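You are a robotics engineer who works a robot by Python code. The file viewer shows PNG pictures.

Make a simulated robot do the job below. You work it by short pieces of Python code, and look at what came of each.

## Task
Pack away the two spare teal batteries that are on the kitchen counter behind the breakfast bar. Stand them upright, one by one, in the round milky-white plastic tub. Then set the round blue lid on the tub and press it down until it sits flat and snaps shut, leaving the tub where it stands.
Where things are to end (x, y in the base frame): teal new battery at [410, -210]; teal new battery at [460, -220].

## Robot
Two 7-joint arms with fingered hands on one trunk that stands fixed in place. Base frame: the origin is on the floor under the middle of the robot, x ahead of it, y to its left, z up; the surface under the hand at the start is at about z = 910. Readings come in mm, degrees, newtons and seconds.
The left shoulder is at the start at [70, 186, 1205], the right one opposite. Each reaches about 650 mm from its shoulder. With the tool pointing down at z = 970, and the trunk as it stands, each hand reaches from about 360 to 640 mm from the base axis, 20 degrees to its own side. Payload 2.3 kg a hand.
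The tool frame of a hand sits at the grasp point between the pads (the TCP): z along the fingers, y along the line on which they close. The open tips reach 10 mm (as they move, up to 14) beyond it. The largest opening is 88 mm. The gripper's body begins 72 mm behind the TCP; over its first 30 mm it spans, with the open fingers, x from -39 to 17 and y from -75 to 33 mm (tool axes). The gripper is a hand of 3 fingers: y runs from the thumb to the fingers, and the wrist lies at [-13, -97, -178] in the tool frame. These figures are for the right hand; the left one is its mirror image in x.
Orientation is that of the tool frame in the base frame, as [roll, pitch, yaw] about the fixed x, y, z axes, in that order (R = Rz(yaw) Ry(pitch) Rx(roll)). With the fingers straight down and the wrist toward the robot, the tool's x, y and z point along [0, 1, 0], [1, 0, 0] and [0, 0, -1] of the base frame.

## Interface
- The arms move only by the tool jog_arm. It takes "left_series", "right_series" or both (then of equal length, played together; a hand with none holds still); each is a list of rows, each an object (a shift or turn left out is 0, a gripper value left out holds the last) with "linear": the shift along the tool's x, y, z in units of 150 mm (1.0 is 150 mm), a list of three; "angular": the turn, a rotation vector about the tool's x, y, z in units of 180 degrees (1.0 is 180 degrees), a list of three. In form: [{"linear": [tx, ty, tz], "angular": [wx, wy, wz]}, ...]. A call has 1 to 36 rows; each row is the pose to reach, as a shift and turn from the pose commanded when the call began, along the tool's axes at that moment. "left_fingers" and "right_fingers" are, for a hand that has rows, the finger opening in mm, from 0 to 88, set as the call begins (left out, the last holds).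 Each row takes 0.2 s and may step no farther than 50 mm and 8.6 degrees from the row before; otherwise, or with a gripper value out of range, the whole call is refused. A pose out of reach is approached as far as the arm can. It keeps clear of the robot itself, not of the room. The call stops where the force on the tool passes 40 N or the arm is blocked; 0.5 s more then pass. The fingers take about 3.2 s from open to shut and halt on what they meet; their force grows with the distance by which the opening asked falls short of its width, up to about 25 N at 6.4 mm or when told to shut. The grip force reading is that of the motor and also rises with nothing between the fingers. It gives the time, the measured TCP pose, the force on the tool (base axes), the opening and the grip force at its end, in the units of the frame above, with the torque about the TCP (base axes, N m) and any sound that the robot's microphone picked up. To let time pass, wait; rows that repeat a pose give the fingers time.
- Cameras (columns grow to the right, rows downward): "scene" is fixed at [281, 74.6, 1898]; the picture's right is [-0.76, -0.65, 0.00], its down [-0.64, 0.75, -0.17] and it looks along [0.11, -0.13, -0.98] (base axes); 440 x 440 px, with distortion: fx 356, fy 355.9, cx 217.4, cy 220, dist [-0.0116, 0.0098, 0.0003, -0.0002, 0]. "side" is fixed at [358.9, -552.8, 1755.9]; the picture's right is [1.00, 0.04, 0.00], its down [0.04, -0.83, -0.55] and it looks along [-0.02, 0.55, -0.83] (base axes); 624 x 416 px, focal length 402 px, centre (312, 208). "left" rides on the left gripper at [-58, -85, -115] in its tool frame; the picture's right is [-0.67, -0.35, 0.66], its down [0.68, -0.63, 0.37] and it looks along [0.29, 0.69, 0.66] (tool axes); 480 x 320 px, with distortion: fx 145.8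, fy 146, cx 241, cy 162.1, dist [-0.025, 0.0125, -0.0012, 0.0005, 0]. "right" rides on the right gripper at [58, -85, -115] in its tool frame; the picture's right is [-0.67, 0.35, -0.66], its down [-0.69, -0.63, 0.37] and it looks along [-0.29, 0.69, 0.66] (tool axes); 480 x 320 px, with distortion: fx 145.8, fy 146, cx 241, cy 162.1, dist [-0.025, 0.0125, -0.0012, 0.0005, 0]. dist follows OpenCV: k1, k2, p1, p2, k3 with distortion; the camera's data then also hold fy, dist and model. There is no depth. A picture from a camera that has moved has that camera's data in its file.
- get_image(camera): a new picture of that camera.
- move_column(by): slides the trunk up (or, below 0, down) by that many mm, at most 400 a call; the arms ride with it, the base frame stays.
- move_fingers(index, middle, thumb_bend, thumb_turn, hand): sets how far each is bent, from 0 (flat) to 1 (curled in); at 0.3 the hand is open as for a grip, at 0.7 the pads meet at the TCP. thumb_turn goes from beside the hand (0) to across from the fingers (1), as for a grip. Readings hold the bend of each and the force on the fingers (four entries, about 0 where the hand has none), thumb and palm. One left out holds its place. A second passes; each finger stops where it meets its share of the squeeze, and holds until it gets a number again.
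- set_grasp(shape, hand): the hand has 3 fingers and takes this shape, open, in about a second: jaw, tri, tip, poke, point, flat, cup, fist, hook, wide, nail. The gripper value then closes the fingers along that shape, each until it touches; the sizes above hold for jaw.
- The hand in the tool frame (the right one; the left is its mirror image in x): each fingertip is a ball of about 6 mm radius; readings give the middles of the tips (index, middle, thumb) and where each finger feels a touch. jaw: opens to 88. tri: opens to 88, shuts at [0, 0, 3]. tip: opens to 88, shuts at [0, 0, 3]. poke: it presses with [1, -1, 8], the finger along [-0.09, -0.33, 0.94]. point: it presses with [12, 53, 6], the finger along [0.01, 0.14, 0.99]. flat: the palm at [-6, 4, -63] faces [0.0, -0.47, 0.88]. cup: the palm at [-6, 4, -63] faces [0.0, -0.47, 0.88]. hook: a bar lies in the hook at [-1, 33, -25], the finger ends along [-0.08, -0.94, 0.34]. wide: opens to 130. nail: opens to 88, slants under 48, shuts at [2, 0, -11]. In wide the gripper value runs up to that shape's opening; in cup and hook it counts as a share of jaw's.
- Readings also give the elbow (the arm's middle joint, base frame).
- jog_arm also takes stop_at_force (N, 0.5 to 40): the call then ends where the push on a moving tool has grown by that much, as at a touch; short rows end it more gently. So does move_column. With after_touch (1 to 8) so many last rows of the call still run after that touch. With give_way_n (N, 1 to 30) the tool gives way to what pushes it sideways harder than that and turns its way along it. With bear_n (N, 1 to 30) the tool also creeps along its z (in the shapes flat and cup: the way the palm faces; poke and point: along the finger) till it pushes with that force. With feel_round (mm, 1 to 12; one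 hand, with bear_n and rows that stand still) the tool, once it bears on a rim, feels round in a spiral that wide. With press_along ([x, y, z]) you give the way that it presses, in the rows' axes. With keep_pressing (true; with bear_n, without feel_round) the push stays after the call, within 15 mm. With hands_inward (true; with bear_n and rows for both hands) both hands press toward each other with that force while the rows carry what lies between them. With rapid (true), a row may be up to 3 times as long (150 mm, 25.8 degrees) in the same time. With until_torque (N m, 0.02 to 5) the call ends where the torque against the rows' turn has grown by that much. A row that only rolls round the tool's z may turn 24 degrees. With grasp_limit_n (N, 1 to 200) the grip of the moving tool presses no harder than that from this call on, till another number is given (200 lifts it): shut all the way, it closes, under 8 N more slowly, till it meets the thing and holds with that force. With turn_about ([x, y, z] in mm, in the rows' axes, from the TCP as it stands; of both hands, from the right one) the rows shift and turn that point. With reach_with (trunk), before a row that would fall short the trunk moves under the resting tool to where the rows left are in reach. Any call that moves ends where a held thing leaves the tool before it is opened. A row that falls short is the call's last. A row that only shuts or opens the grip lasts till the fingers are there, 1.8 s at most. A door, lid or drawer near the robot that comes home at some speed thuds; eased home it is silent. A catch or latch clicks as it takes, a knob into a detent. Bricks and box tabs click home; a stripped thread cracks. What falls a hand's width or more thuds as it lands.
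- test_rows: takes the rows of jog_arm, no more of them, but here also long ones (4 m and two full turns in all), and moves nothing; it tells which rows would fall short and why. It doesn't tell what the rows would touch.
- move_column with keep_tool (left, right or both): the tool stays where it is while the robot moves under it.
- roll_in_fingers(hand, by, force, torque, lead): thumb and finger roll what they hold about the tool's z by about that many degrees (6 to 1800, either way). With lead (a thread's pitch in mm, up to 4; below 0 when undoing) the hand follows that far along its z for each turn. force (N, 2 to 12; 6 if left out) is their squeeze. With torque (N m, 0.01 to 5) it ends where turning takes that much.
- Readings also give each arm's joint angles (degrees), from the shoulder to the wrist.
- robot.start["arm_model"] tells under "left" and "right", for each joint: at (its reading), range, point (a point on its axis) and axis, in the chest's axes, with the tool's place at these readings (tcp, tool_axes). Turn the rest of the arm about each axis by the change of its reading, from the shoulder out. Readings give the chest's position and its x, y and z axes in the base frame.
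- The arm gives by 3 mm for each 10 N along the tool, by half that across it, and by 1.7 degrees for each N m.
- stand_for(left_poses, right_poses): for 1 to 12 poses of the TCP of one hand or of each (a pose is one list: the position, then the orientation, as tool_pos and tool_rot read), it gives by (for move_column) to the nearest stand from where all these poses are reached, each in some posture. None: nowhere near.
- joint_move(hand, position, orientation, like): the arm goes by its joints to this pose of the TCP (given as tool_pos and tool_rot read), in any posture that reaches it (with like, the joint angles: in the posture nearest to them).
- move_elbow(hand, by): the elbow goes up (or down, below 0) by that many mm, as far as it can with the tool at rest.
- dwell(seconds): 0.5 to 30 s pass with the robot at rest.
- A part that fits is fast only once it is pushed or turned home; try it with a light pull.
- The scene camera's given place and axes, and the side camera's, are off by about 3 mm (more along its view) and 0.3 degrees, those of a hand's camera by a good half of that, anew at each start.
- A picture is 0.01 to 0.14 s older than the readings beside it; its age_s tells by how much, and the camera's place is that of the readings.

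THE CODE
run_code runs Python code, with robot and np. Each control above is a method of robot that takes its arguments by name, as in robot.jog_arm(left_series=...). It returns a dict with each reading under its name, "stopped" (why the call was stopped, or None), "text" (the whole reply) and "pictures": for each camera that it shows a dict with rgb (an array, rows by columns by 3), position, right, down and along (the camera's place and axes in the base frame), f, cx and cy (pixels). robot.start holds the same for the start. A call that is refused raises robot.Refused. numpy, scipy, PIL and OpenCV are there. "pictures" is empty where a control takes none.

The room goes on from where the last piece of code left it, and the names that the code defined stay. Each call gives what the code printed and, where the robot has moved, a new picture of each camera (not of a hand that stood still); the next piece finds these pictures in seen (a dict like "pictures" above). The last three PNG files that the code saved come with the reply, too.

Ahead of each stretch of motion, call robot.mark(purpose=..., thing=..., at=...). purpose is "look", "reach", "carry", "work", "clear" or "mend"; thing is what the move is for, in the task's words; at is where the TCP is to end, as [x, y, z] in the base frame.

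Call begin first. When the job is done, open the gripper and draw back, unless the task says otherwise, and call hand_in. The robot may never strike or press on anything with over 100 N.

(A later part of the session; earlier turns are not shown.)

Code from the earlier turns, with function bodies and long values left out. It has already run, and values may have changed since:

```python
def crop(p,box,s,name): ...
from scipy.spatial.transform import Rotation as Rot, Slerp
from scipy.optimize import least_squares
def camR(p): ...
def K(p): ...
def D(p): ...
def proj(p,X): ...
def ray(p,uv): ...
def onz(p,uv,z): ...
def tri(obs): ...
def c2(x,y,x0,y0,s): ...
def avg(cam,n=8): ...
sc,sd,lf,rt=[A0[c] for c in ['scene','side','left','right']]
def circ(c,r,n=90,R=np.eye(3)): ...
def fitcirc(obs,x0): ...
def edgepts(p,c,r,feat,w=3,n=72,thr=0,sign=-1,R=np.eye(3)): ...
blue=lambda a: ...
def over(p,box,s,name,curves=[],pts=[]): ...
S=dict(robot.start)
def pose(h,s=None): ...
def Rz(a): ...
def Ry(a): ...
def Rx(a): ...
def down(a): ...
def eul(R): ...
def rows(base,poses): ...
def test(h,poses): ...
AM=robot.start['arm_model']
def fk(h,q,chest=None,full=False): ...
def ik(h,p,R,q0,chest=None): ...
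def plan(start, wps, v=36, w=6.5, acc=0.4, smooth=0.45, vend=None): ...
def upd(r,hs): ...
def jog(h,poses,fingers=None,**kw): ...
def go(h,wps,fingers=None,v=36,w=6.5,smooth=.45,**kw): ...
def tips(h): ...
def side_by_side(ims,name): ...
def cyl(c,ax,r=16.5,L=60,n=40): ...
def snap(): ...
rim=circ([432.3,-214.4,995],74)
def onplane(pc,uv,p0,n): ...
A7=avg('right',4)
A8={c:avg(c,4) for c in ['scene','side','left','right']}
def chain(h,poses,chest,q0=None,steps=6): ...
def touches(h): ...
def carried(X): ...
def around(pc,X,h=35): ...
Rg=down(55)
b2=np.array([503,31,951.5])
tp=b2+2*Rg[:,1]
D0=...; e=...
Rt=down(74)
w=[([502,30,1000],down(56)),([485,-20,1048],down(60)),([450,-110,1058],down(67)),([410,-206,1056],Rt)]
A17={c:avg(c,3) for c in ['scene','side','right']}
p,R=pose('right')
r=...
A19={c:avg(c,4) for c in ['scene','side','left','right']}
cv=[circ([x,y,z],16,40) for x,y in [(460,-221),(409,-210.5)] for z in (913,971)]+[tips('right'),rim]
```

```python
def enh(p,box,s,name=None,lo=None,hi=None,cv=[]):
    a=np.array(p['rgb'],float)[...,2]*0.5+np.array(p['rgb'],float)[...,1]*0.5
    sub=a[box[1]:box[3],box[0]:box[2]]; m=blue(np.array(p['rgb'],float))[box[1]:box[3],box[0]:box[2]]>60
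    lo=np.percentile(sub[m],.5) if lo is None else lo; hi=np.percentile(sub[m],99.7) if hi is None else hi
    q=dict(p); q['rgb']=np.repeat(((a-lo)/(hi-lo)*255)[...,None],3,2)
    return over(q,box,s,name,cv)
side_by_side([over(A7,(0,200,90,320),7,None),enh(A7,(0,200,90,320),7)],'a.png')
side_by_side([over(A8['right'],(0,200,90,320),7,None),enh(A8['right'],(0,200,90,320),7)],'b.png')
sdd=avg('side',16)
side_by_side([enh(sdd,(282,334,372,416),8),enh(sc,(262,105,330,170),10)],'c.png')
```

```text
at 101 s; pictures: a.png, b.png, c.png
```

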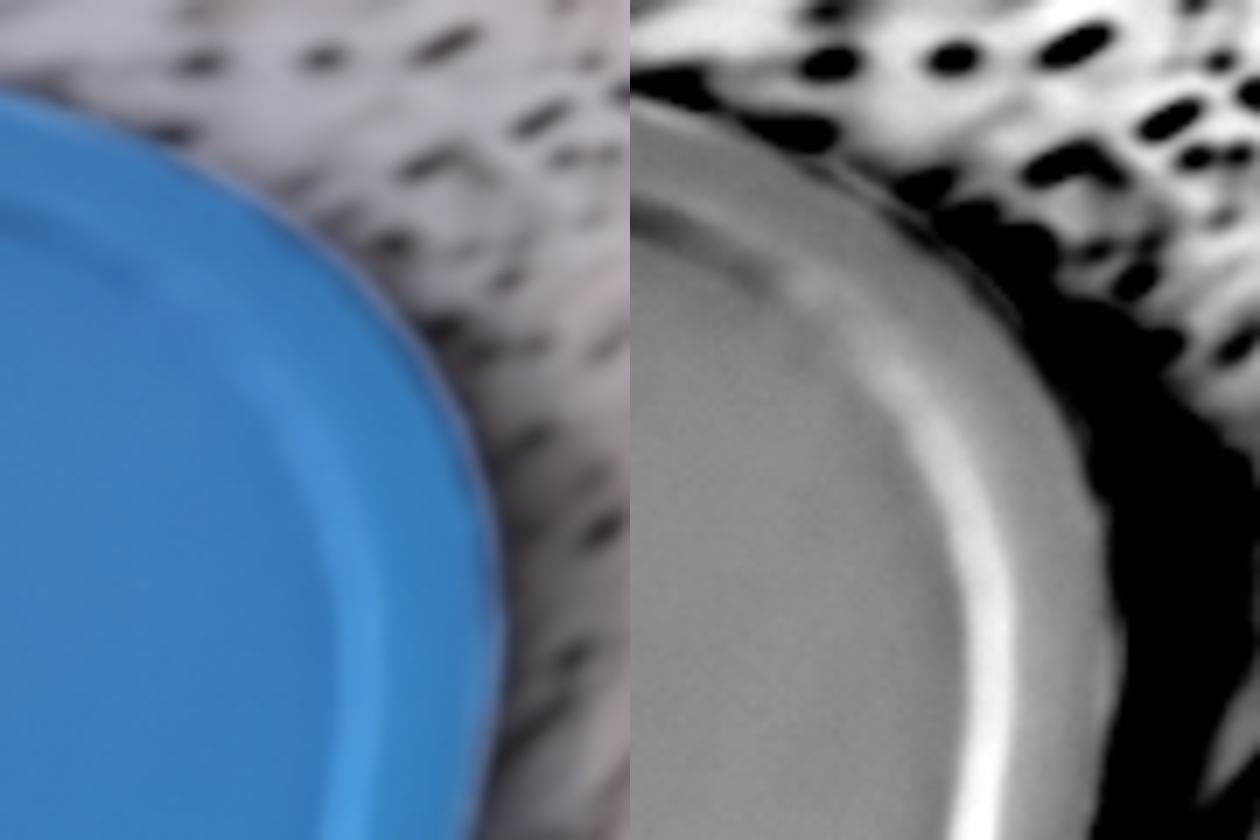

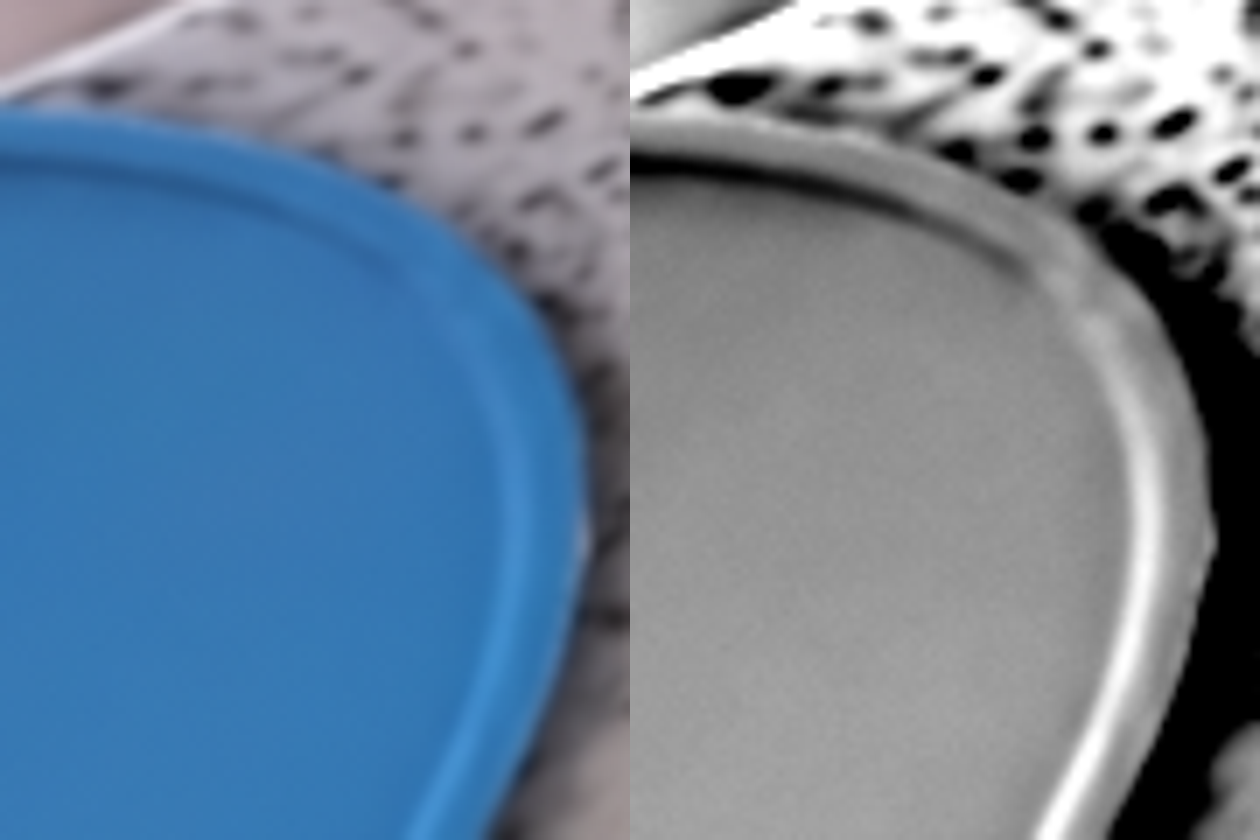

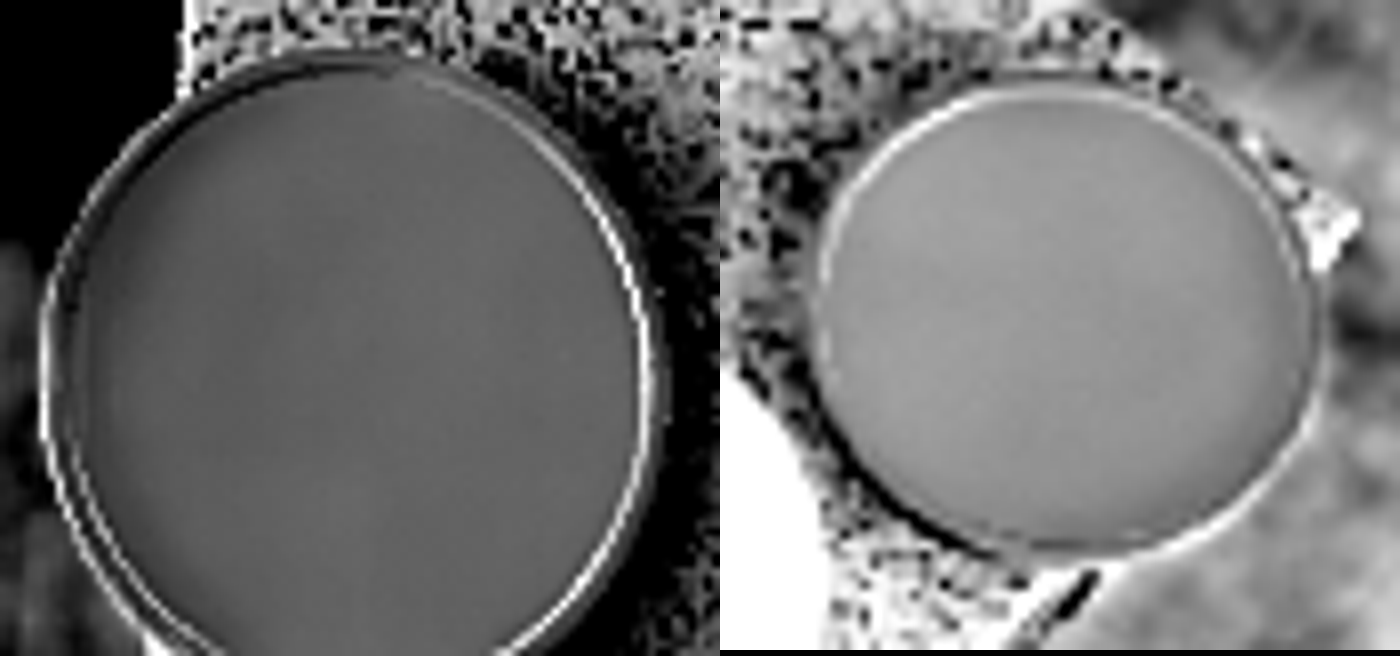

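```python
def H(psi,pitch=0): return down(psi)@Rx(-90+pitch)
TC=np.array([432.5,-214.4])
def attub(psi,z,r=65): return np.r_[TC-r*np.array([np.cos(np.radians(psi)),np.sin(np.radians(psi))]),z]
for psi0 in (0,15):
  W=[([330,-350,1030],down(35)@Rx(-25)),([265,-400,965],down(psi0+5)@Rx(-65)),([262,-397,915],H(psi0)),([315,-397,917],H(psi0)),([315,-397,1040],H(psi0)),(attub(40,1045),H(40,9)),(attub(40,1017),H(40,9)),(attub(40,1000,120),H(40,9))]
  print(test('right',W))
  chain('right',[('now',*pose('right'))]+[(str(i),a,b) for i,(a,b) in enumerate(W)],1045,steps=8)
rng=np.random.default_rng(0)
lo,hi=np.array(AM['right']['range']).T
for i in range(14):
    q,e=ik('right',np.array([315,-397,917.]),H(0),rng.uniform(lo,hi),1045)
    if e<1: print(q.round(),fk('right',q,1045,True)[2][3].round())
```

```text
right hand would fall short: row 3, 4, 5 (row 3: joint 1, 6 at its end (1 is at the shoulder); short by 34.0 mm and 19.0 degrees; another posture of the arm reaches the last pose; with reach_with the robot looks for a place from which the rows are in reach)
right fingertips at the last pose, as now bent (base frame): [[344.0, -282.0, 1027.0], [352.0, -293.0, 1027.0], [339.0, -292.0, 969.0]]
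now        [ 150.    6.  -24.   70. -136.   87.   76.] err 0.0 0.0 elbow [ 204. -219. 1229.] wrist [ 397. -306. 1214.]
0          [ 169.   20.  -62.  100. -118.   82.   56.] err 0.0 0.0 elbow [ 121. -284. 1247.] wrist [ 204. -454. 1150.]
1          [169.  54. -87. 120. -91. 111.   6.] err 0.0 0.0 elbow [  94. -385. 1158.] wrist [  65. -430.  952.]
2          [169.  87. -70. 101. -94. 114.  -8.] err 34.2 34.2 elbow [  76. -416. 1035.] wrist [ 107. -411.  825.]
3          [169.  90. -62.  98. -93. 110.  -8.] err 0.0 28.5 elbow [  77. -415. 1024.] wrist [ 137. -410.  820.]
4          [169.  56. -64. 120. -76. 114.   1.] err 15.4 15.4 elbow [ 101. -387. 1152.] wrist [ 148. -413.  946.]
5          [157.  50. -33. 115. -93.  97.  16.] err 0.0 5.2 elbow [ 142. -371. 1162.] wrist [ 245. -389.  977.]
6          [149.  56. -29. 112. -96.  97.  12.] err 0.0 0.0 elbow [ 149. -381. 1139.] wrist [ 245. -389.  949.]
7          [ 152.   58.  -42.  109. -102.  107.   14.] err 0.0 0.0 elbow [ 136. -389. 1131.] wrist [ 203. -424.  932.]
right hand would fall short: row 3, 4, 5 (row 3: joint 1, 6 at its end (1 is at the shoulder); short by 34.0 mm and 18.0 degrees; another posture of the arm reaches the last pose; with reach_with the robot looks for a place from which the rows are in reach)
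right fingertips at the last pose, as now bent (base frame): [[344.0, -282.0, 1027.0], [352.0, -293.0, 1027.0], [339.0, -292.0, 969.0]]
now        [ 150.    6.  -24.   70. -136.   87.   76.] err 0.0 0.0 elbow [ 204. -219. 1229.] wrist [ 397. -306. 1214.]
0          [ 169.   20.  -62.  100. -118.   82.   56.] err 0.0 0.0 elbow [ 121. -284. 1247.] wrist [ 204. -454. 1150.]
1          [ 169.   58.  -83.  103. -101.  112.   17.] err 0.0 0.0 elbow [  93. -392. 1145.] wrist [  79. -481.  952.]
2          [ 169.   88.  -68.   88. -101.  114.    8.] err 30.1 30.1 elbow [  76. -416. 1029.] wrist [ 114. -454.  824.]
3          [ 124.   98.   -6.   84. -109.  102.   12.] err 0.0 24.3 elbow [  54. -412. 1007.] wrist [ 147. -455.  820.]
4          [  91.  122.   63.  107. -123.   67.   28.] err 0.0 0.0 elbow [ -35. -390. 1033.] wrist [ 147. -455.  943.]
5          [  90.  102.   72.  115. -128.   51.   33.] err 0.0 0.0 elbow [  43. -414. 1038.] wrist [ 245. -389.  977.]
6          [  88.   99.   67.  112. -126.   57.   28.] err 0.0 0.0 elbow [  53. -415. 1037.] wrist [ 245. -389.  949.]
7          [  84.  108.   64.  109. -134.   68.   34.] err 0.0 0.0 elbow [  20. -411. 1040.] wrist [ 203. -424.  932.]
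[ 53.  90.  53.  98. -93. 110.  -8.] [  76. -415. 1024.]
[ 13.  90.  93.  98. -93. 110.  -8.] [  77. -415. 1024.]
[ 116.  110.   10.   98. -109.   90.   -4.] [  14. -403.  993.]
[ -0.  90. 107.  98. -93. 110.  -8.] [  77. -415. 1024.]
[108.  88.  -4.  98. -91. 113.  -8.] [  85. -415. 1026.]
[ 137.  146.   30.   98.   28.  -58. -156.] [ -41. -324.  898.]
at 101 s; pictures: scene, side
```

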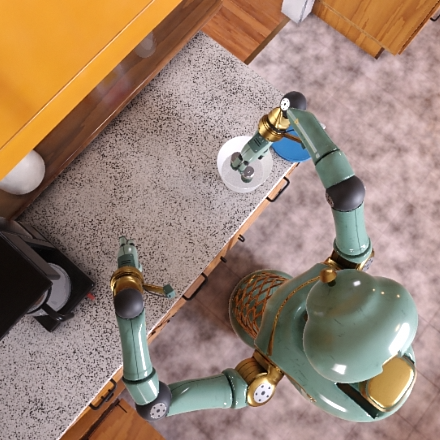

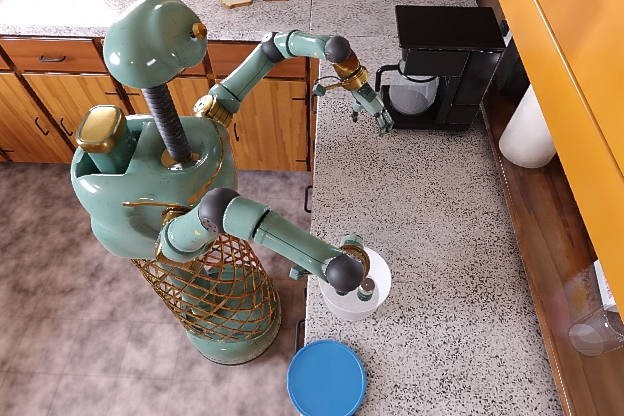

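```python
def ikc(h,p,R,q0,chest,wq=0.02):
    lo,hi=np.array(AM[h]['range']).T
    def res(q):
        a,B=fk(h,q,chest); m=np.minimum(q-lo,hi-q)
        return np.r_[a-p,200*Rot.from_matrix(B@R.T).as_rotvec(),wq*np.maximum(0,50-m),0.002*(q-q0)]
    s=least_squares(res,np.clip(q0,lo+1.1,hi-1.1),bounds=(lo+1,hi-1),max_nfev=80); return s.x,np.linalg.norm(s.fun[:6])
for ch in (1045,960,900):
  for psi0,pt in ((10,3),(10,12),(25,8)):
    print('chest',ch,'psi',psi0,'pitch',pt)
    d=np.array([np.cos(np.radians(psi0)),np.sin(np.radians(psi0)),0])
    q=np.array([130,70,-10,100,-100,90,10.])
    for nm,p_,R_ in [('pre',np.array([315,-400,917])-30*d,H(psi0,pt)),('pick',np.array([315,-400,917]),H(psi0,pt)),('lift',np.array([330,-390,1030]),H(psi0+15,pt)),('tub',attub(45,1017),H(45,9))]:
        q,e=ikc('right',p_,R_,q,ch); pts=fk('right',q,ch,True)[2]
        print('   ',nm,q.round(),round(e,1),pts[3].round(),pts[5].round())
```

```text
chest 1045 psi 10 pitch 3
    pre [169.  86. -69.  91. -97. 114.   5.] 7.2 [  77. -416. 1038.] [ 113. -449.  831.]
    pick [130.  85. -27.  90. -94. 112.   4.] 0.0 [  89. -415. 1034.] [ 137. -444.  829.]
    lift [163.  62. -58.  97. -90. 114.  24.] 0.0 [ 108. -397. 1129.] [ 170. -479.  942.]
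    tub [ 151.   62.  -24.  105. -104.   91.   21.] 0.0 [ 136. -393. 1121.] [ 261. -404.  949.]
chest 1045 psi 10 pitch 12
    pre [159.  78. -67.  98. -93. 114.   4.] 0.0 [  89. -414. 1068.] [  97. -451.  859.]
    pick [139.  75. -46.  98. -88. 113.   4.] 0.0 [ 111. -411. 1068.] [ 126. -446.  859.]
    lift [160.  53. -62. 100. -88. 114.  27.] 0.0 [ 122. -382. 1155.] [ 159. -484.  972.]
    tub [ 151.   62.  -24.  105. -103.   91.   21.] 0.0 [ 136. -393. 1121.] [ 261. -404.  949.]
chest 1045 psi 25 pitch 8
    pre [ 158.   87.  -56.   74. -104.  114.   24.] 0.1 [  80. -416. 1034.] [ 121. -504.  846.]
    pick [ 130.   85.  -25.   77. -104.  109.   22.] 0.0 [  91. -415. 1035.] [ 149. -492.  846.]
    lift [159.  65. -50.  80. -99. 114.  41.] 0.0 [ 113. -401. 1114.] [ 193. -522.  959.]
    tub [ 151.   62.  -24.  105. -104.   91.   21.] 0.0 [ 136. -393. 1121.] [ 261. -404.  949.]
chest 960 psi 10 pitch 3
    pre [169.  64. -70. 107. -88. 114.  10.] 25.3 [  94. -401. 1039.] [ 125. -451.  835.]
    pick [169.  65. -67. 108. -87. 114.   8.] 0.0 [  94. -403. 1033.] [ 137. -444.  829.]
    lift [169.  44. -63. 102. -79. 114.  38.] 6.5 [ 109. -359. 1106.] [ 175. -480.  944.]
    tub [164.  42. -36. 110. -90.  98.  32.] 0.0 [ 132. -350. 1109.] [ 261. -404.  949.]
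chest 960 psi 10 pitch 12
    pre [169.  56. -77. 112. -88. 114.  12.] 9.1 [  96. -389. 1065.] [ 102. -451.  862.]
    pick [162.  56. -68. 112. -83. 114.  11.] 0.0 [ 113. -387. 1063.] [ 126. -446.  859.]
    lift [167.  37. -69. 103. -80. 114.  42.] 0.0 [ 116. -341. 1124.] [ 159. -484.  972.]
    tub [164.  42. -36. 110. -90.  98.  32.] 0.0 [ 132. -350. 1109.] [ 261. -404.  949.]
chest 960 psi 25 pitch 8
    pre [169.  66. -69.  91. -96. 114.  28.] 15.7 [  93. -404. 1031.] [ 133. -503.  848.]
    pick [164.  65. -63.  93. -94. 114.  25.] 0.0 [ 103. -402. 1033.] [ 149. -492.  846.]
    lift [169.  51. -58.  84. -90. 114.  53.] 0.7 [ 107. -375. 1086.] [ 194. -522.  959.]
    tub [164.  42. -36. 110. -90.  98.  32.] 0.0 [ 132. -350. 1109.] [ 261. -404.  949.]
chest 900 psi 10 pitch 3
    pre [169.  47. -72. 114. -79. 114.  21.] 36.2 [ 104. -369. 1036.] [ 130. -453.  842.]
    pick [169.  50. -67. 114. -78. 114.  17.] 11.6 [ 104. -374. 1028.] [ 145. -446.  832.]
    lift [169.  32. -66. 101. -69. 114.  52.] 9.4 [ 115. -325. 1078.] [ 176. -480.  946.]
    tub [169.  30. -40. 109. -82. 101.  44.] 0.0 [ 124. -313. 1084.] [ 261. -404.  949.]
chest 900 psi 10 pitch 12
    pre [169.  41. -79. 117. -81. 114.  24.] 18.4 [ 105. -352. 1056.] [ 107. -451.  868.]
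    pick [167.  42. -73. 117. -78. 114.  21.] 0.0 [ 111. -355. 1051.] [ 126. -446.  859.]
    lift [168.  27. -72. 100. -73. 114.  56.] 0.0 [ 116. -311. 1088.] [ 159. -484.  972.]
    tub [169.  30. -40. 109. -82. 101.  44.] 0.0 [ 124. -313. 1084.] [ 261. -404.  949.]
chest 900 psi 25 pitch 8
    pre [169.  52. -70.  96. -88. 114.  36.] 28.1 [ 101. -380. 1019.] [ 141. -504.  851.]
    pick [169.  52. -67.  99. -88. 114.  32.] 4.4 [ 103. -380. 1020.] [ 152. -492.  846.]
    lift [169.  42. -60.  81. -81. 114.  65.] 5.9 [ 112. -353. 1053.] [ 198. -523.  960.]
    tub [169.  30. -40. 109. -82. 101.  44.] 0.0 [ 124. -313. 1084.] [ 261. -404.  949.]
at 101 s; pictures: none, as the robot has not moved
```

```python
for ch in (1045,1130,1205):
  for psi0,pt in ((0,5),(-15,5)):
    d=np.array([np.cos(np.radians(psi0)),np.sin(np.radians(psi0)),0])
    for seed in ([-20,40,0,100,-100,60,0.],[-20,40,0,100,80,60,0.],[-20,40,0,100,0,-60,90.],[-20,40,0,100,0,-60,-90.]):
      q=np.array(seed); out=[]
      for nm,p_,R_ in [('pre',np.array([315,-400,917])-30*d,H(psi0,pt)),('pick',np.array([315,-400,917]),H(psi0,pt)),('lift',np.array([340,-370,1030]),H(psi0+15,pt)),('tub',attub(40,1017),H(40,9))]:
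        q,e=ikc('right',p_,R_,q,ch); pts=fk('right',q,ch,True)[2]
        out.append(f'{nm} {q.round().astype(int).tolist()} {e:.0f} el{pts[3].round().astype(int).tolist()}')
      print(ch,psi0,' | '.join(out))
```

```text
1045 0 pre [99, 117, 25, 103, -114, 85, -1] 0 el[-20, -395, 1011] | pick [107, 114, 22, 102, -112, 81, -2] 0 el[-4, -399, 1001] | lift [68, 116, 76, 114, -111, 68, 15] 0 el[-8, -401, 1070] | tub [52, 99, 98, 112, -121, 62, 24] 0 el[63, -416, 1055]
1045 0 pre [23, 23, -75, 143, 92, 114, -171] 177 el[144, -298, 858] | pick [-22, 10, -124, 102, -31, -53, -108] 0 el[0, -244, 834] | lift [1, 17, -114, 114, -63, -61, -59] 0 el[84, -272, 832] | tub [13, 11, -131, 112, -70, -75, -53] 0 el[135, -248, 833]
1045 0 pre [-11, 1, -107, 103, -49, -68, -91] 0 el[34, -211, 819] | pick [-5, 1, -109, 102, -55, -67, -91] 0 el[59, -213, 817] | lift [7, 14, -111, 114, -68, -67, -56] 0 el[104, -264, 831] | tub [13, 11, -131, 112, -70, -75, -53] 0 el[135, -248, 833]
1045 0 pre [-12, 1, -108, 103, -47, -67, -92] 0 el[29, -213, 820] | pick [-5, 1, -109, 102, -55, -67, -91] 0 el[59, -213, 817] | lift [7, 14, -111, 114, -68, -67, -56] 0 el[104, -264, 831] | tub [13, 11, -131, 112, -70, -75, -53] 0 el[135, -248, 833]
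1045 -15 pre [-51, 20, -146, 116, -146, 45, 6] 0 el[-83, -276, 899] | pick [-43, 21, -146, 113, -150, 39, 8] 0 el[-58, -280, 878] | lift [-52, 38, -129, 128, -132, 24, 13] 0 el[-53, -343, 931] | tub [-57, 75, -141, 112, -137, 50, 36] 0 el[41, -411, 1005]
1045 -15 pre [-1, -15, -100, 116, 119, 64, 87] 0 el[70, -147, 818] | pick [1, -12, -105, 113, 117, 59, 84] 0 el[79, -160, 817] | lift [-2, 7, -115, 128, 104, 48, 122] 0 el[72, -235, 820] | tub [12, 12, -131, 112, 111, 73, 126] 0 el[132, -251, 833]
1045 -15 pre [-7, -14, -105, 116, -56, -59, -97] 0 el[49, -152, 819] | pick [-7, -10, -112, 113, -56, -52, -101] 0 el[52, -169, 816] | lift [-4, 8, -116, 128, -75, -46, -59] 0 el[66, -238, 821] | tub [13, 11, -131, 112, -70, -74, -53] 0 el[135, -248, 833]
1045 -15 pre [-6, -14, -105, 116, -56, -59, -96] 0 el[51, -151, 819] | pick [-7, -10, -112, 113, -56, -52, -101] 0 el[52, -168, 816] | lift [-4, 8, -116, 128, -75, -46, -59] 0 el[66, -238, 821] | tub [13, 11, -131, 112, -70, -74, -53] 0 el[135, -248, 833]
1130 0 pre [-7, 74, 107, 77, -96, 112, -3] 0 el[66, -400, 1045] | pick [-1, 73, 107, 76, -96, 107, -2] 0 el[75, -398, 1041] | lift [96, 106, 36, 100, -115, 80, 10] 0 el[23, -410, 1107] | tub [71, 85, 61, 98, -121, 77, 15] 0 el[104, -412, 1107]
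1130 0 pre [-16, 6, -119, 77, -34, -77, -116] 0 el[20, -230, 910] | pick [-5, 4, -113, 76, -47, -79, -112] 0 el[58, -224, 904] | lift [-1, 9, -115, 100, -56, -72, -80] 0 el[74, -242, 907] | tub [6, 7, -131, 98, -63, -81, -75] 0 el[108, -231, 908]
1130 0 pre [-1, 76, 99, 83, 86, -114, 171] 12 el[72, -403, 1052] | pick [15, 75, 86, 82, 90, -111, 171] 13 el[89, -401, 1050] | lift [-45, 107, 146, 107, 90, -113, 171] 24 el[122, -409, 1156] | tub [-19, 94, 146, 117, 70, -74, 171] 46 el[89, -415, 1126]
1130 0 pre [-11, 4, -112, 77, -42, -81, -112] 0 el[35, -223, 906] | pick [-5, 4, -113, 76, -47, -79, -112] 0 el[59, -224, 903] | lift [-1, 9, -115, 100, -56, -72, -80] 0 el[74, -242, 907] | tub [6, 7, -131, 98, -63, -81, -75] 0 el[108, -231, 908]
1130 -15 pre [16, 12, 44, 143, -163, 114, 171] 324 el[118, -218, 907] | pick [17, 12, 45, 143, -163, 114, 171] 343 el[122, -219, 908] | lift [26, 6, 35, 143, -163, 114, 171] 313 el[153, -196, 916] | tub [22, -4, -1, 143, -163, 114, 171] 333 el[132, -172, 909]
1130 -15 pre [0, -13, -99, 91, 126, 77, 67] 0 el[72, -157, 902] | pick [4, -11, -101, 88, 123, 74, 65] 0 el[89, -167, 902] | lift [1, -5, -111, 114, 114, 63, 97] 0 el[83, -189, 900] | tub [7, 6, -130, 98, 116, 82, 106] 0 el[111, -228, 908]
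1130 -15 pre [-1, -13, -99, 91, -54, -77, -113] 0 el[71, -157, 902] | pick [-2, -9, -109, 88, -50, -69, -119] 0 el[68, -172, 900] | lift [0, -4, -112, 114, -65, -62, -83] 0 el[79, -190, 900] | tub [6, 7, -131, 98, -63, -81, -75] 0 el[109, -231, 908]
1130 -15 pre [-7, -12, -107, 91, -46, -71, -118] 0 el[48, -162, 902] | pick [-3, -9, -109, 88, -49, -69, -119] 0 el[67, -173, 900] | lift [0, -4, -112, 114, -65, -62, -83] 0 el[79, -190, 900] | tub [6, 7, -131, 98, -63, -81, -75] 0 el[109, -231, 908]
1205 0 pre [-1, 47, 108, 34, -96, 112, 15] 0 el[74, -340, 1034] | pick [4, 45, 107, 30, -97, 108, 17] 0 el[90, -333, 1029] | lift [10, 80, 103, 80, -105, 101, 6] 0 el[86, -408, 1145] | tub [29, 71, 97, 79, -127, 84, 16] 0 el[120, -394, 1121]
1205 0 pre [-1, 16, -107, 34, -51, -102, -130] 0 el[73, -269, 991] | pick [5, 17, -105, 30, -57, -101, -133] 0 el[94, -276, 994] | lift [-2, 9, -117, 80, -51, -82, -98] 0 el[73, -241, 982] | tub [7, 6, -129, 79, -64, -92, -92] 0 el[111, -227, 982]
1205 0 pre [2, 60, 93, 65, 90, -114, 171] 34 el[77, -374, 1073] | pick [6, 60, 94, 64, 90, -109, 171] 35 el[87, -372, 1071] | lift [73, 75, 24, 91, 89, -114, 171] 26 el[128, -405, 1166] | tub [84, 52, 8, 91, 89, -114, 171] 30 el[210, -365, 1168]
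1205 0 pre [-1, 16, -106, 34, -52, -103, -130] 0 el[74, -269, 991] | pick [5, 17, -105, 30, -57, -101, -133] 0 el[94, -276, 994] | lift [-2, 9, -117, 80, -51, -82, -98] 0 el[73, -241, 982] | tub [7, 6, -129, 79, -64, -92, -92] 0 el[111, -227, 982]
1205 -15 pre [-37, 9, -146, 89, -163, 52, 19] 78 el[-51, -235, 1016] | pick [-33, 9, -146, 90, -163, 46, 17] 83 el[-35, -236, 1007] | lift [-45, 28, -146, 106, -163, 42, 29] 38 el[-53, -306, 1053] | tub [-65, 72, -146, 108, -149, 49, 35] 82 el[25, -408, 1163]
1205 -15 pre [1, -3, -97, 58, 127, 91, 49] 0 el[79, -198, 976] | pick [6, 0, -99, 53, 125, 89, 46] 0 el[95, -210, 978] | lift [2, -6, -109, 94, 120, 75, 79] 0 el[85, -184, 976] | tub [7, 5, -129, 79, 115, 93, 88] 0 el[113, -225, 982]
1205 -15 pre [-5, 52, 109, 59, 90, -112, 171] 1 el[65, -352, 1046] | pick [-1, 51, 110, 57, 90, -106, 171] 5 el[76, -352, 1045] | lift [8, 81, 102, 94, 85, -102, 167] 0 el[83, -408, 1147] | tub [84, 52, 8, 91, 89, -114, 171] 30 el[210, -365, 1168]
1205 -15 pre [-2, -2, -105, 58, -46, -88, -134] 0 el[66, -201, 976] | pick [3, 1, -104, 53, -50, -87, -136] 0 el[87, -212, 977] | lift [-2, -5, -113, 94, -55, -71, -104] 0 el[71, -189, 975] | tub [7, 6, -129, 79, -64, -92, -92] 0 el[111, -227, 982]
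at 101 s; pictures: none, as the robot has not moved
```

```python
qn=np.array(S['right_joint angles'])
ppre=np.array([268,-393,917.]); Rpre=H(-5,6)
qg,e=ikc('right',ppre,Rpre,np.array([110,105,15,100,-110,88,0.]),1045,wq=.005); print(qg,e)
hp=np.array([[0,30,8],[0,-32,8],[58,-85,-115],[-13,-97,-178]])
for s in np.linspace(0,1,11):
    p_,R_,pts=fk('right',qn+(qg-qn)*s,1045,True); print(round(s,1),[x.round().astype(int).tolist() for x in p_+hp@R_.T],pts[3].round())
for W in ([([330,-330,1020],down(50)@Rx(-50)),([275,-380,950],H(25,10)),(ppre,Rpre)],
          [([300,-330,1020],down(0)@Rx(-20)),([260,-380,940],H(-25,45)),([265,-390,920],H(-25,10)),(ppre,Rpre)],
          [([330,-330,1020],down(40)@Rx(-20)),([260,-380,930],H(0,55)),(ppre,Rpre)]):
    print(test('right',W+[([315,-397,917],Rpre),([345,-360,1030],H(10,8)),(attub(40,1030),H(40,9))]))
```

```text
[  93.68  120.09   25.74  110.39 -112.23   85.96   -8.43] 0.00029335954938494507
0.0 [[414, -181, 1029], [398, -240, 1029], [327, -276, 1152], [392, -306, 1215]] [ 199. -218. 1233.]
0.1 [[406, -176, 996], [392, -234, 981], [327, -304, 1092], [395, -346, 1144]] [ 212. -261. 1210.]
0.2 [[396, -172, 974], [383, -225, 944], [317, -320, 1033], [385, -374, 1074]] [ 216. -300. 1181.]
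0.3 [[388, -173, 960], [374, -217, 918], [299, -326, 980], [362, -392, 1010]] [ 211. -336. 1148.]
0.4 [[382, -182, 952], [367, -214, 902], [277, -325, 935], [331, -402, 954]] [ 196. -366. 1114.]
0.5 [[377, -200, 948], [362, -221, 892], [253, -318, 900], [293, -405, 908]] [ 171. -390. 1081.]
0.6 [[371, -227, 946], [356, -238, 886], [231, -311, 875], [251, -405, 874]] [ 138. -406. 1053.]
0.7 [[360, -263, 943], [348, -266, 882], [210, -306, 858], [208, -402, 850]] [  98. -414. 1032.]
0.8 [[342, -305, 941], [333, -303, 880], [190, -306, 848], [165, -398, 837]] [  54. -414. 1018.]
0.9 [[315, -350, 941], [308, -347, 880], [171, -312, 844], [122, -394, 834]] [   9. -406. 1013.]
1.0 [[279, -394, 946], [273, -393, 884], [150, -324, 844], [80, -390, 839]] [ -34. -389. 1018.]
right hand would fall short: row 3 (row 3: joint 1, 6 at its end (1 is at the shoulder); short by 34.0 mm and 30.0 degrees; another posture of the arm reaches the last pose; with reach_with the robot looks for a place from which the rows are in reach)
right fingertips at the last pose, as now bent (base frame): [[386.0, -247.0, 1057.0], [394.0, -258.0, 1057.0], [382.0, -257.0, 999.0]]
right hand would fall short: row 2, 3, 4, 5 (row 2: joint 4 at its end (1 is at the shoulder); short by 82.0 mm and 29.0 degrees; another posture of the arm reaches the last pose; with reach_with the robot looks for a place from which the rows are in reach)
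right fingertips at the last pose, as now bent (base frame): [[386.0, -247.0, 1057.0], [394.0, -258.0, 1057.0], [382.0, -257.0, 999.0]]
right hand would fall short: row 3 (row 3: joint 1, 6 at its end (1 is at the shoulder); short by 3.0 mm and 9.0 degrees; another posture of the arm reaches the last pose; with reach_with the robot looks for a place from which the rows are in reach)
right fingertips at the last pose, as now bent (base frame): [[386.0, -247.0, 1057.0], [394.0, -258.0, 1057.0], [382.0, -257.0, 999.0]]
at 101 s; pictures: scene, side
```

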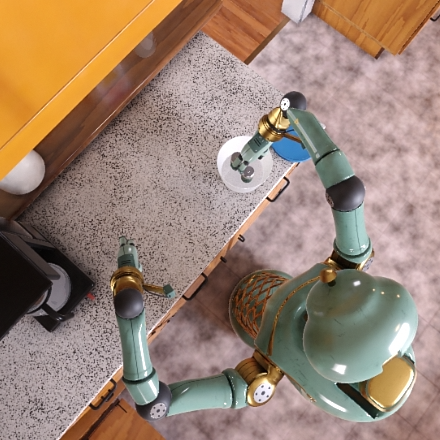

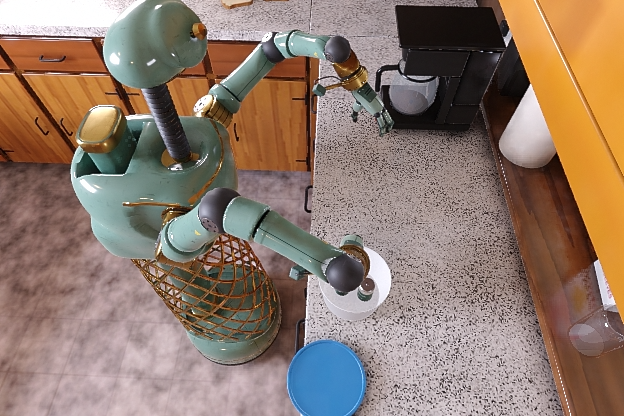

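```python
robot.mark(purpose='reach',thing='round blue lid',at=[315,-397,917])
W=[([335,-320,1025],down(42)@Rx(-16)),([262,-388,945],H(2,52))]
ps=plan(pose('right'),W,v=34,w=7.5); print(test('right',ps))
r=jog('right',ps,fingers=40)
qn=np.array(S['right_joint angles'])
ppre=np.array([275,-396,915.]); Rpre=H(-2,6)
qg,e=ikc('right',ppre,Rpre,np.array([130,105,-10,100,-110,92,0.]),1045,wq=.004); print(qg,e)
for s in np.linspace(0,1,11):
    p_,R_,pts=fk('right',qn+(qg-qn)*s,None,True); print(round(s,1),[x.round().astype(int).tolist() for x in p_+hp@R_.T],pts[3].round())
```

```text
every row is in reach
right fingertips at the last pose, as now bent (base frame): [[287.0, -382.0, 959.0], [287.0, -396.0, 960.0], [240.0, -388.0, 923.0]]
t 104.1 stopped: None chest [3.0, -1.3, 1047.2] {"right joints allow a turn about the tool's z of": [20.0, -230.0]}
  right {'tool_pos': [260.9, -386.8, 945.9], 'tool_rot': [142.1, 0.2, 91.8], 'force': [0.1, 0.4, -0.1], 'wrist_torque': [-0.01, 0.0, 0.0], 'grip_width': 40.1, 'grip_force': 0.0, 'finger forces': [0.0, 0.0, 0.0, 0.0, 0.0, 0.0], 'fingertips': [[4.9, 26.2, 3.2], [-9.7, 26.2, 2.8], [0.1, -26.4, 3.5]], 'bend': [0.52, 0.52, 0.52, 1.0], 'joint angles': [154.7, 32.6, -86.5, 132.6, -86.6, 98.0, 14.0]}
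[  96.18  119.52   26.08  106.64 -114.32   84.35   -3.6 ] 0.00026627679486359234
0.0 [[286, -385, 958], [237, -387, 920], [117, -332, 984], [71, -404, 1026]] [ 147. -328. 1210.]
0.1 [[298, -346, 920], [249, -349, 881], [124, -321, 952], [89, -404, 983]] [ 155. -353. 1179.]
0.2 [[305, -310, 895], [257, -312, 855], [129, -305, 924], [101, -395, 941]] [ 155. -374. 1146.]
0.3 [[310, -281, 882], [265, -279, 839], [133, -289, 900], [109, -381, 905]] [ 149. -390. 1113.]
0.4 [[315, -262, 880], [274, -257, 833], [137, -273, 881], [115, -366, 875]] [ 135. -403. 1083.]
0.5 [[320, -256, 884], [285, -247, 834], [143, -261, 866], [119, -353, 852]] [ 116. -410. 1056.]
0.6 [[324, -264, 893], [295, -251, 839], [150, -256, 856], [122, -345, 836]] [  91. -414. 1035.]
0.7 [[325, -284, 903], [303, -270, 847], [157, -260, 848], [121, -346, 827]] [  62. -414. 1019.]
0.8 [[319, -316, 914], [304, -303, 856], [161, -274, 843], [117, -357, 824]] [  31. -410. 1011.]
0.9 [[306, -354, 928], [296, -346, 868], [161, -299, 841], [105, -376, 828]] [  -1. -402. 1009.]
1.0 [[284, -396, 946], [278, -395, 885], [152, -333, 845], [85, -402, 839]] [ -33. -390. 1015.]
at 104 s; pictures: scene, right, side
```

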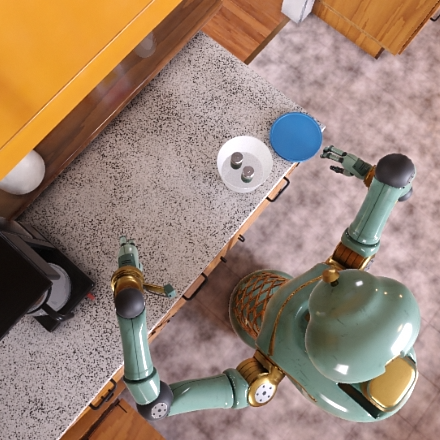

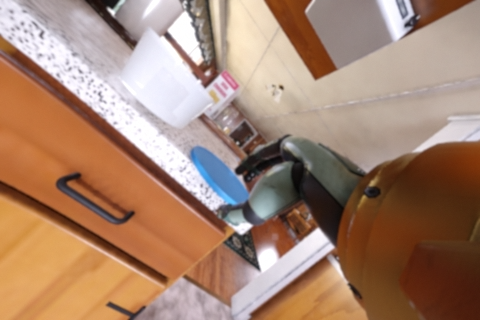

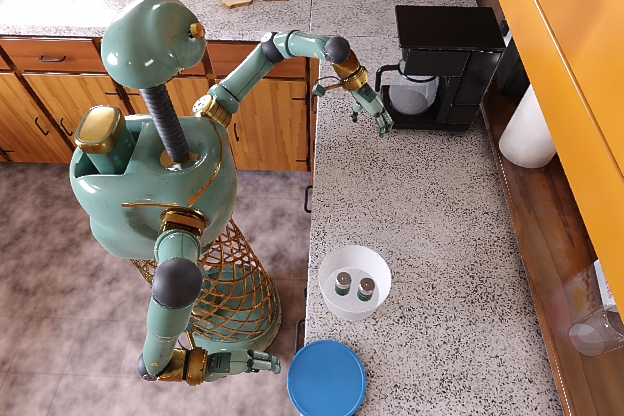

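```python
A20={c:avg(c,8) for c in ['scene','side','left','right']}
for psi,pt,x in [(0,6,278),(-5,6,278),(0,12,278),(-5,12,278),(0,18,278)]:
    W=[([x,-396,916],H(psi,pt)),([315,-397,917],H(psi,pt))]
    ps=plan(pose('right'),W,v=25)
    ps+=plan(ps[-1],[([320,-390,980],H(psi,pt)),([345,-360,1040],H(15,8)),(attub(40,1035),H(40,9))],v=30)
    print(psi,pt,len(ps),test('right',ps).split('\n')[0])
edge=np.array([[333,y,910.5] for y in range(-485,-100,5)])
cv=[circ([380.5,-397.5,910.5],77),circ([380.5,-397.5,920.5],77),rim,edge]
over(A20['right'],(170,130,270,230),10,'a.png',cv)
over(A20['right'],(110,20,225,135),9,'b.png',cv)
```

```text
0 6 22 every row is in reach
-5 6 23 every row is in reach
0 12 21 every row is in reach
-5 12 22 every row is in reach
0 18 20 every row is in reach
at 104 s; pictures: scene, side, a.png, b.png
```

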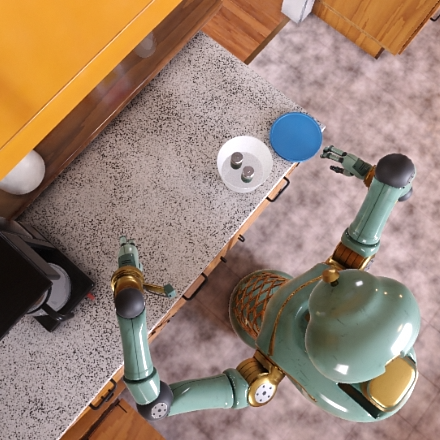

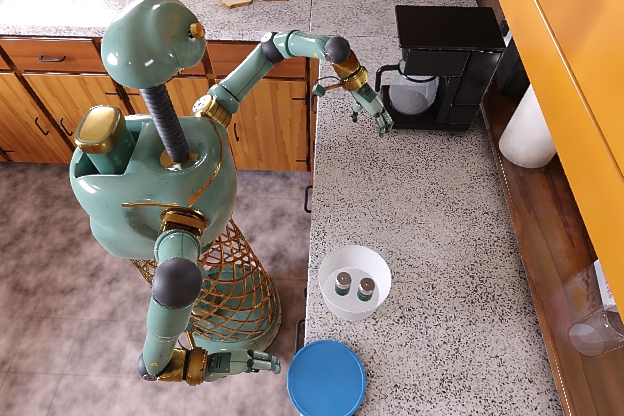

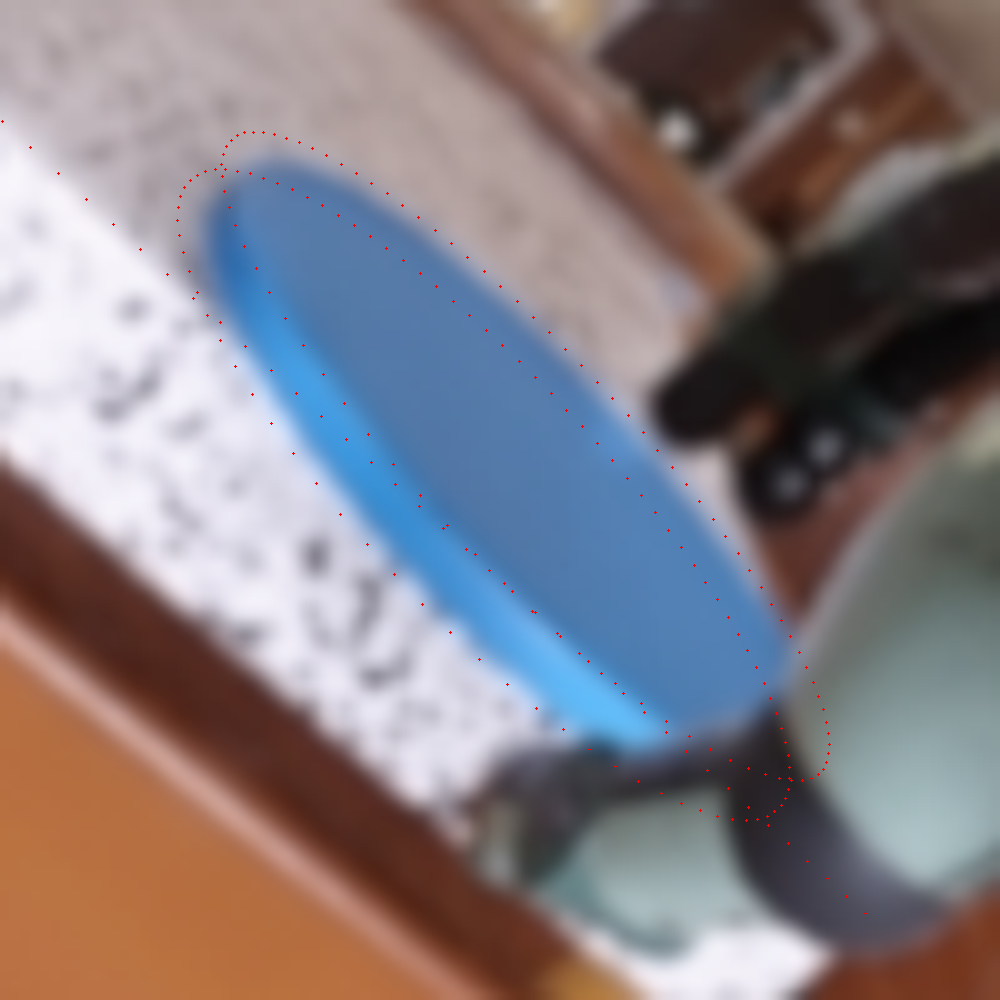

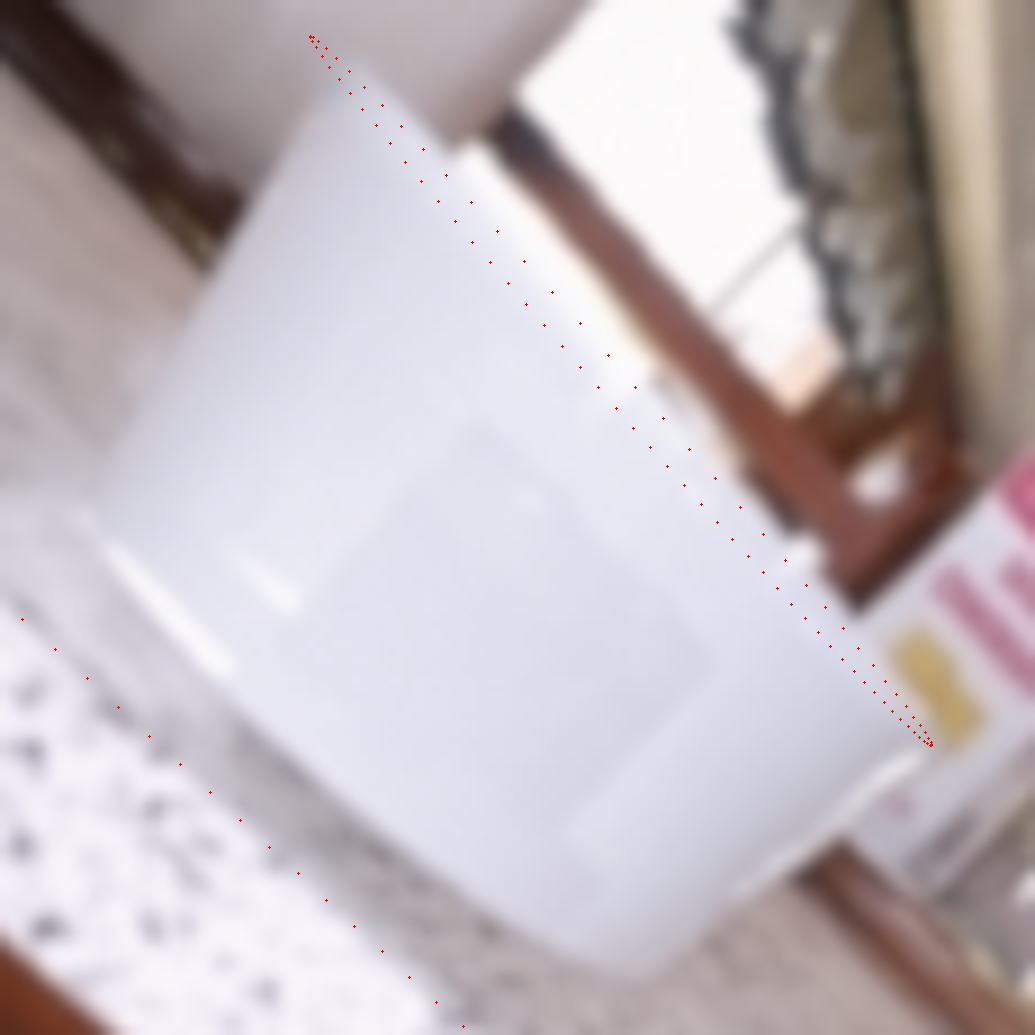

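```python
Rk=H(-2,7)
r=go('right',[([282,-396,916],Rk)],v=25)
print(tips('right'),S['right_elbow'])
A21={c:avg(c,6) for c in ['scene','side','right']}
cv=[circ([380.5,-397.5,910.5],77),circ([380.5,-397.5,919.5],77),edge,tips('right')]
over(A21['right'],(160,110,280,230),9,'a.png',cv)
side_by_side([over(A21[c],around(A21[c],[320,-397,917],35),9,None,cv) for c in ('side','scene')],'b.png')
```

```text
10 rows
t 107.0 stopped: None chest [3.0, -1.6, 1046.4] {"right joints allow a turn about the tool's z of": [0.0, -180.0]}
  right {'tool_pos': [283.9, -397.7, 913.3], 'tool_rot': [97.1, -0.3, 88.0], 'force': [-0.6, 0.0, 0.0], 'wrist_torque': [0.01, 0.0, 0.01], 'grip_width': 40.0, 'grip_force': 0.1, 'finger forces': [0.1, 0.0, 0.0, 0.1, 0.0, 0.1], 'fingertips': [[4.9, 26.2, 3.2], [-9.7, 26.2, 2.8], [0.1, -26.4, 3.5]], 'bend': [0.52, 0.52, 0.52, 1.0], 'joint angles': [163.6, 82.6, -69.6, 107.0, -90.4, 116.6, -11.1]}
[[ 290.48 -393.16  938.93]
 [ 289.57 -407.74  938.9 ]
 [ 284.12 -397.47  886.67]] [78.9, -416.9, 1050.9]
at 107 s; pictures: scene, right, side, a.png, b.png
```

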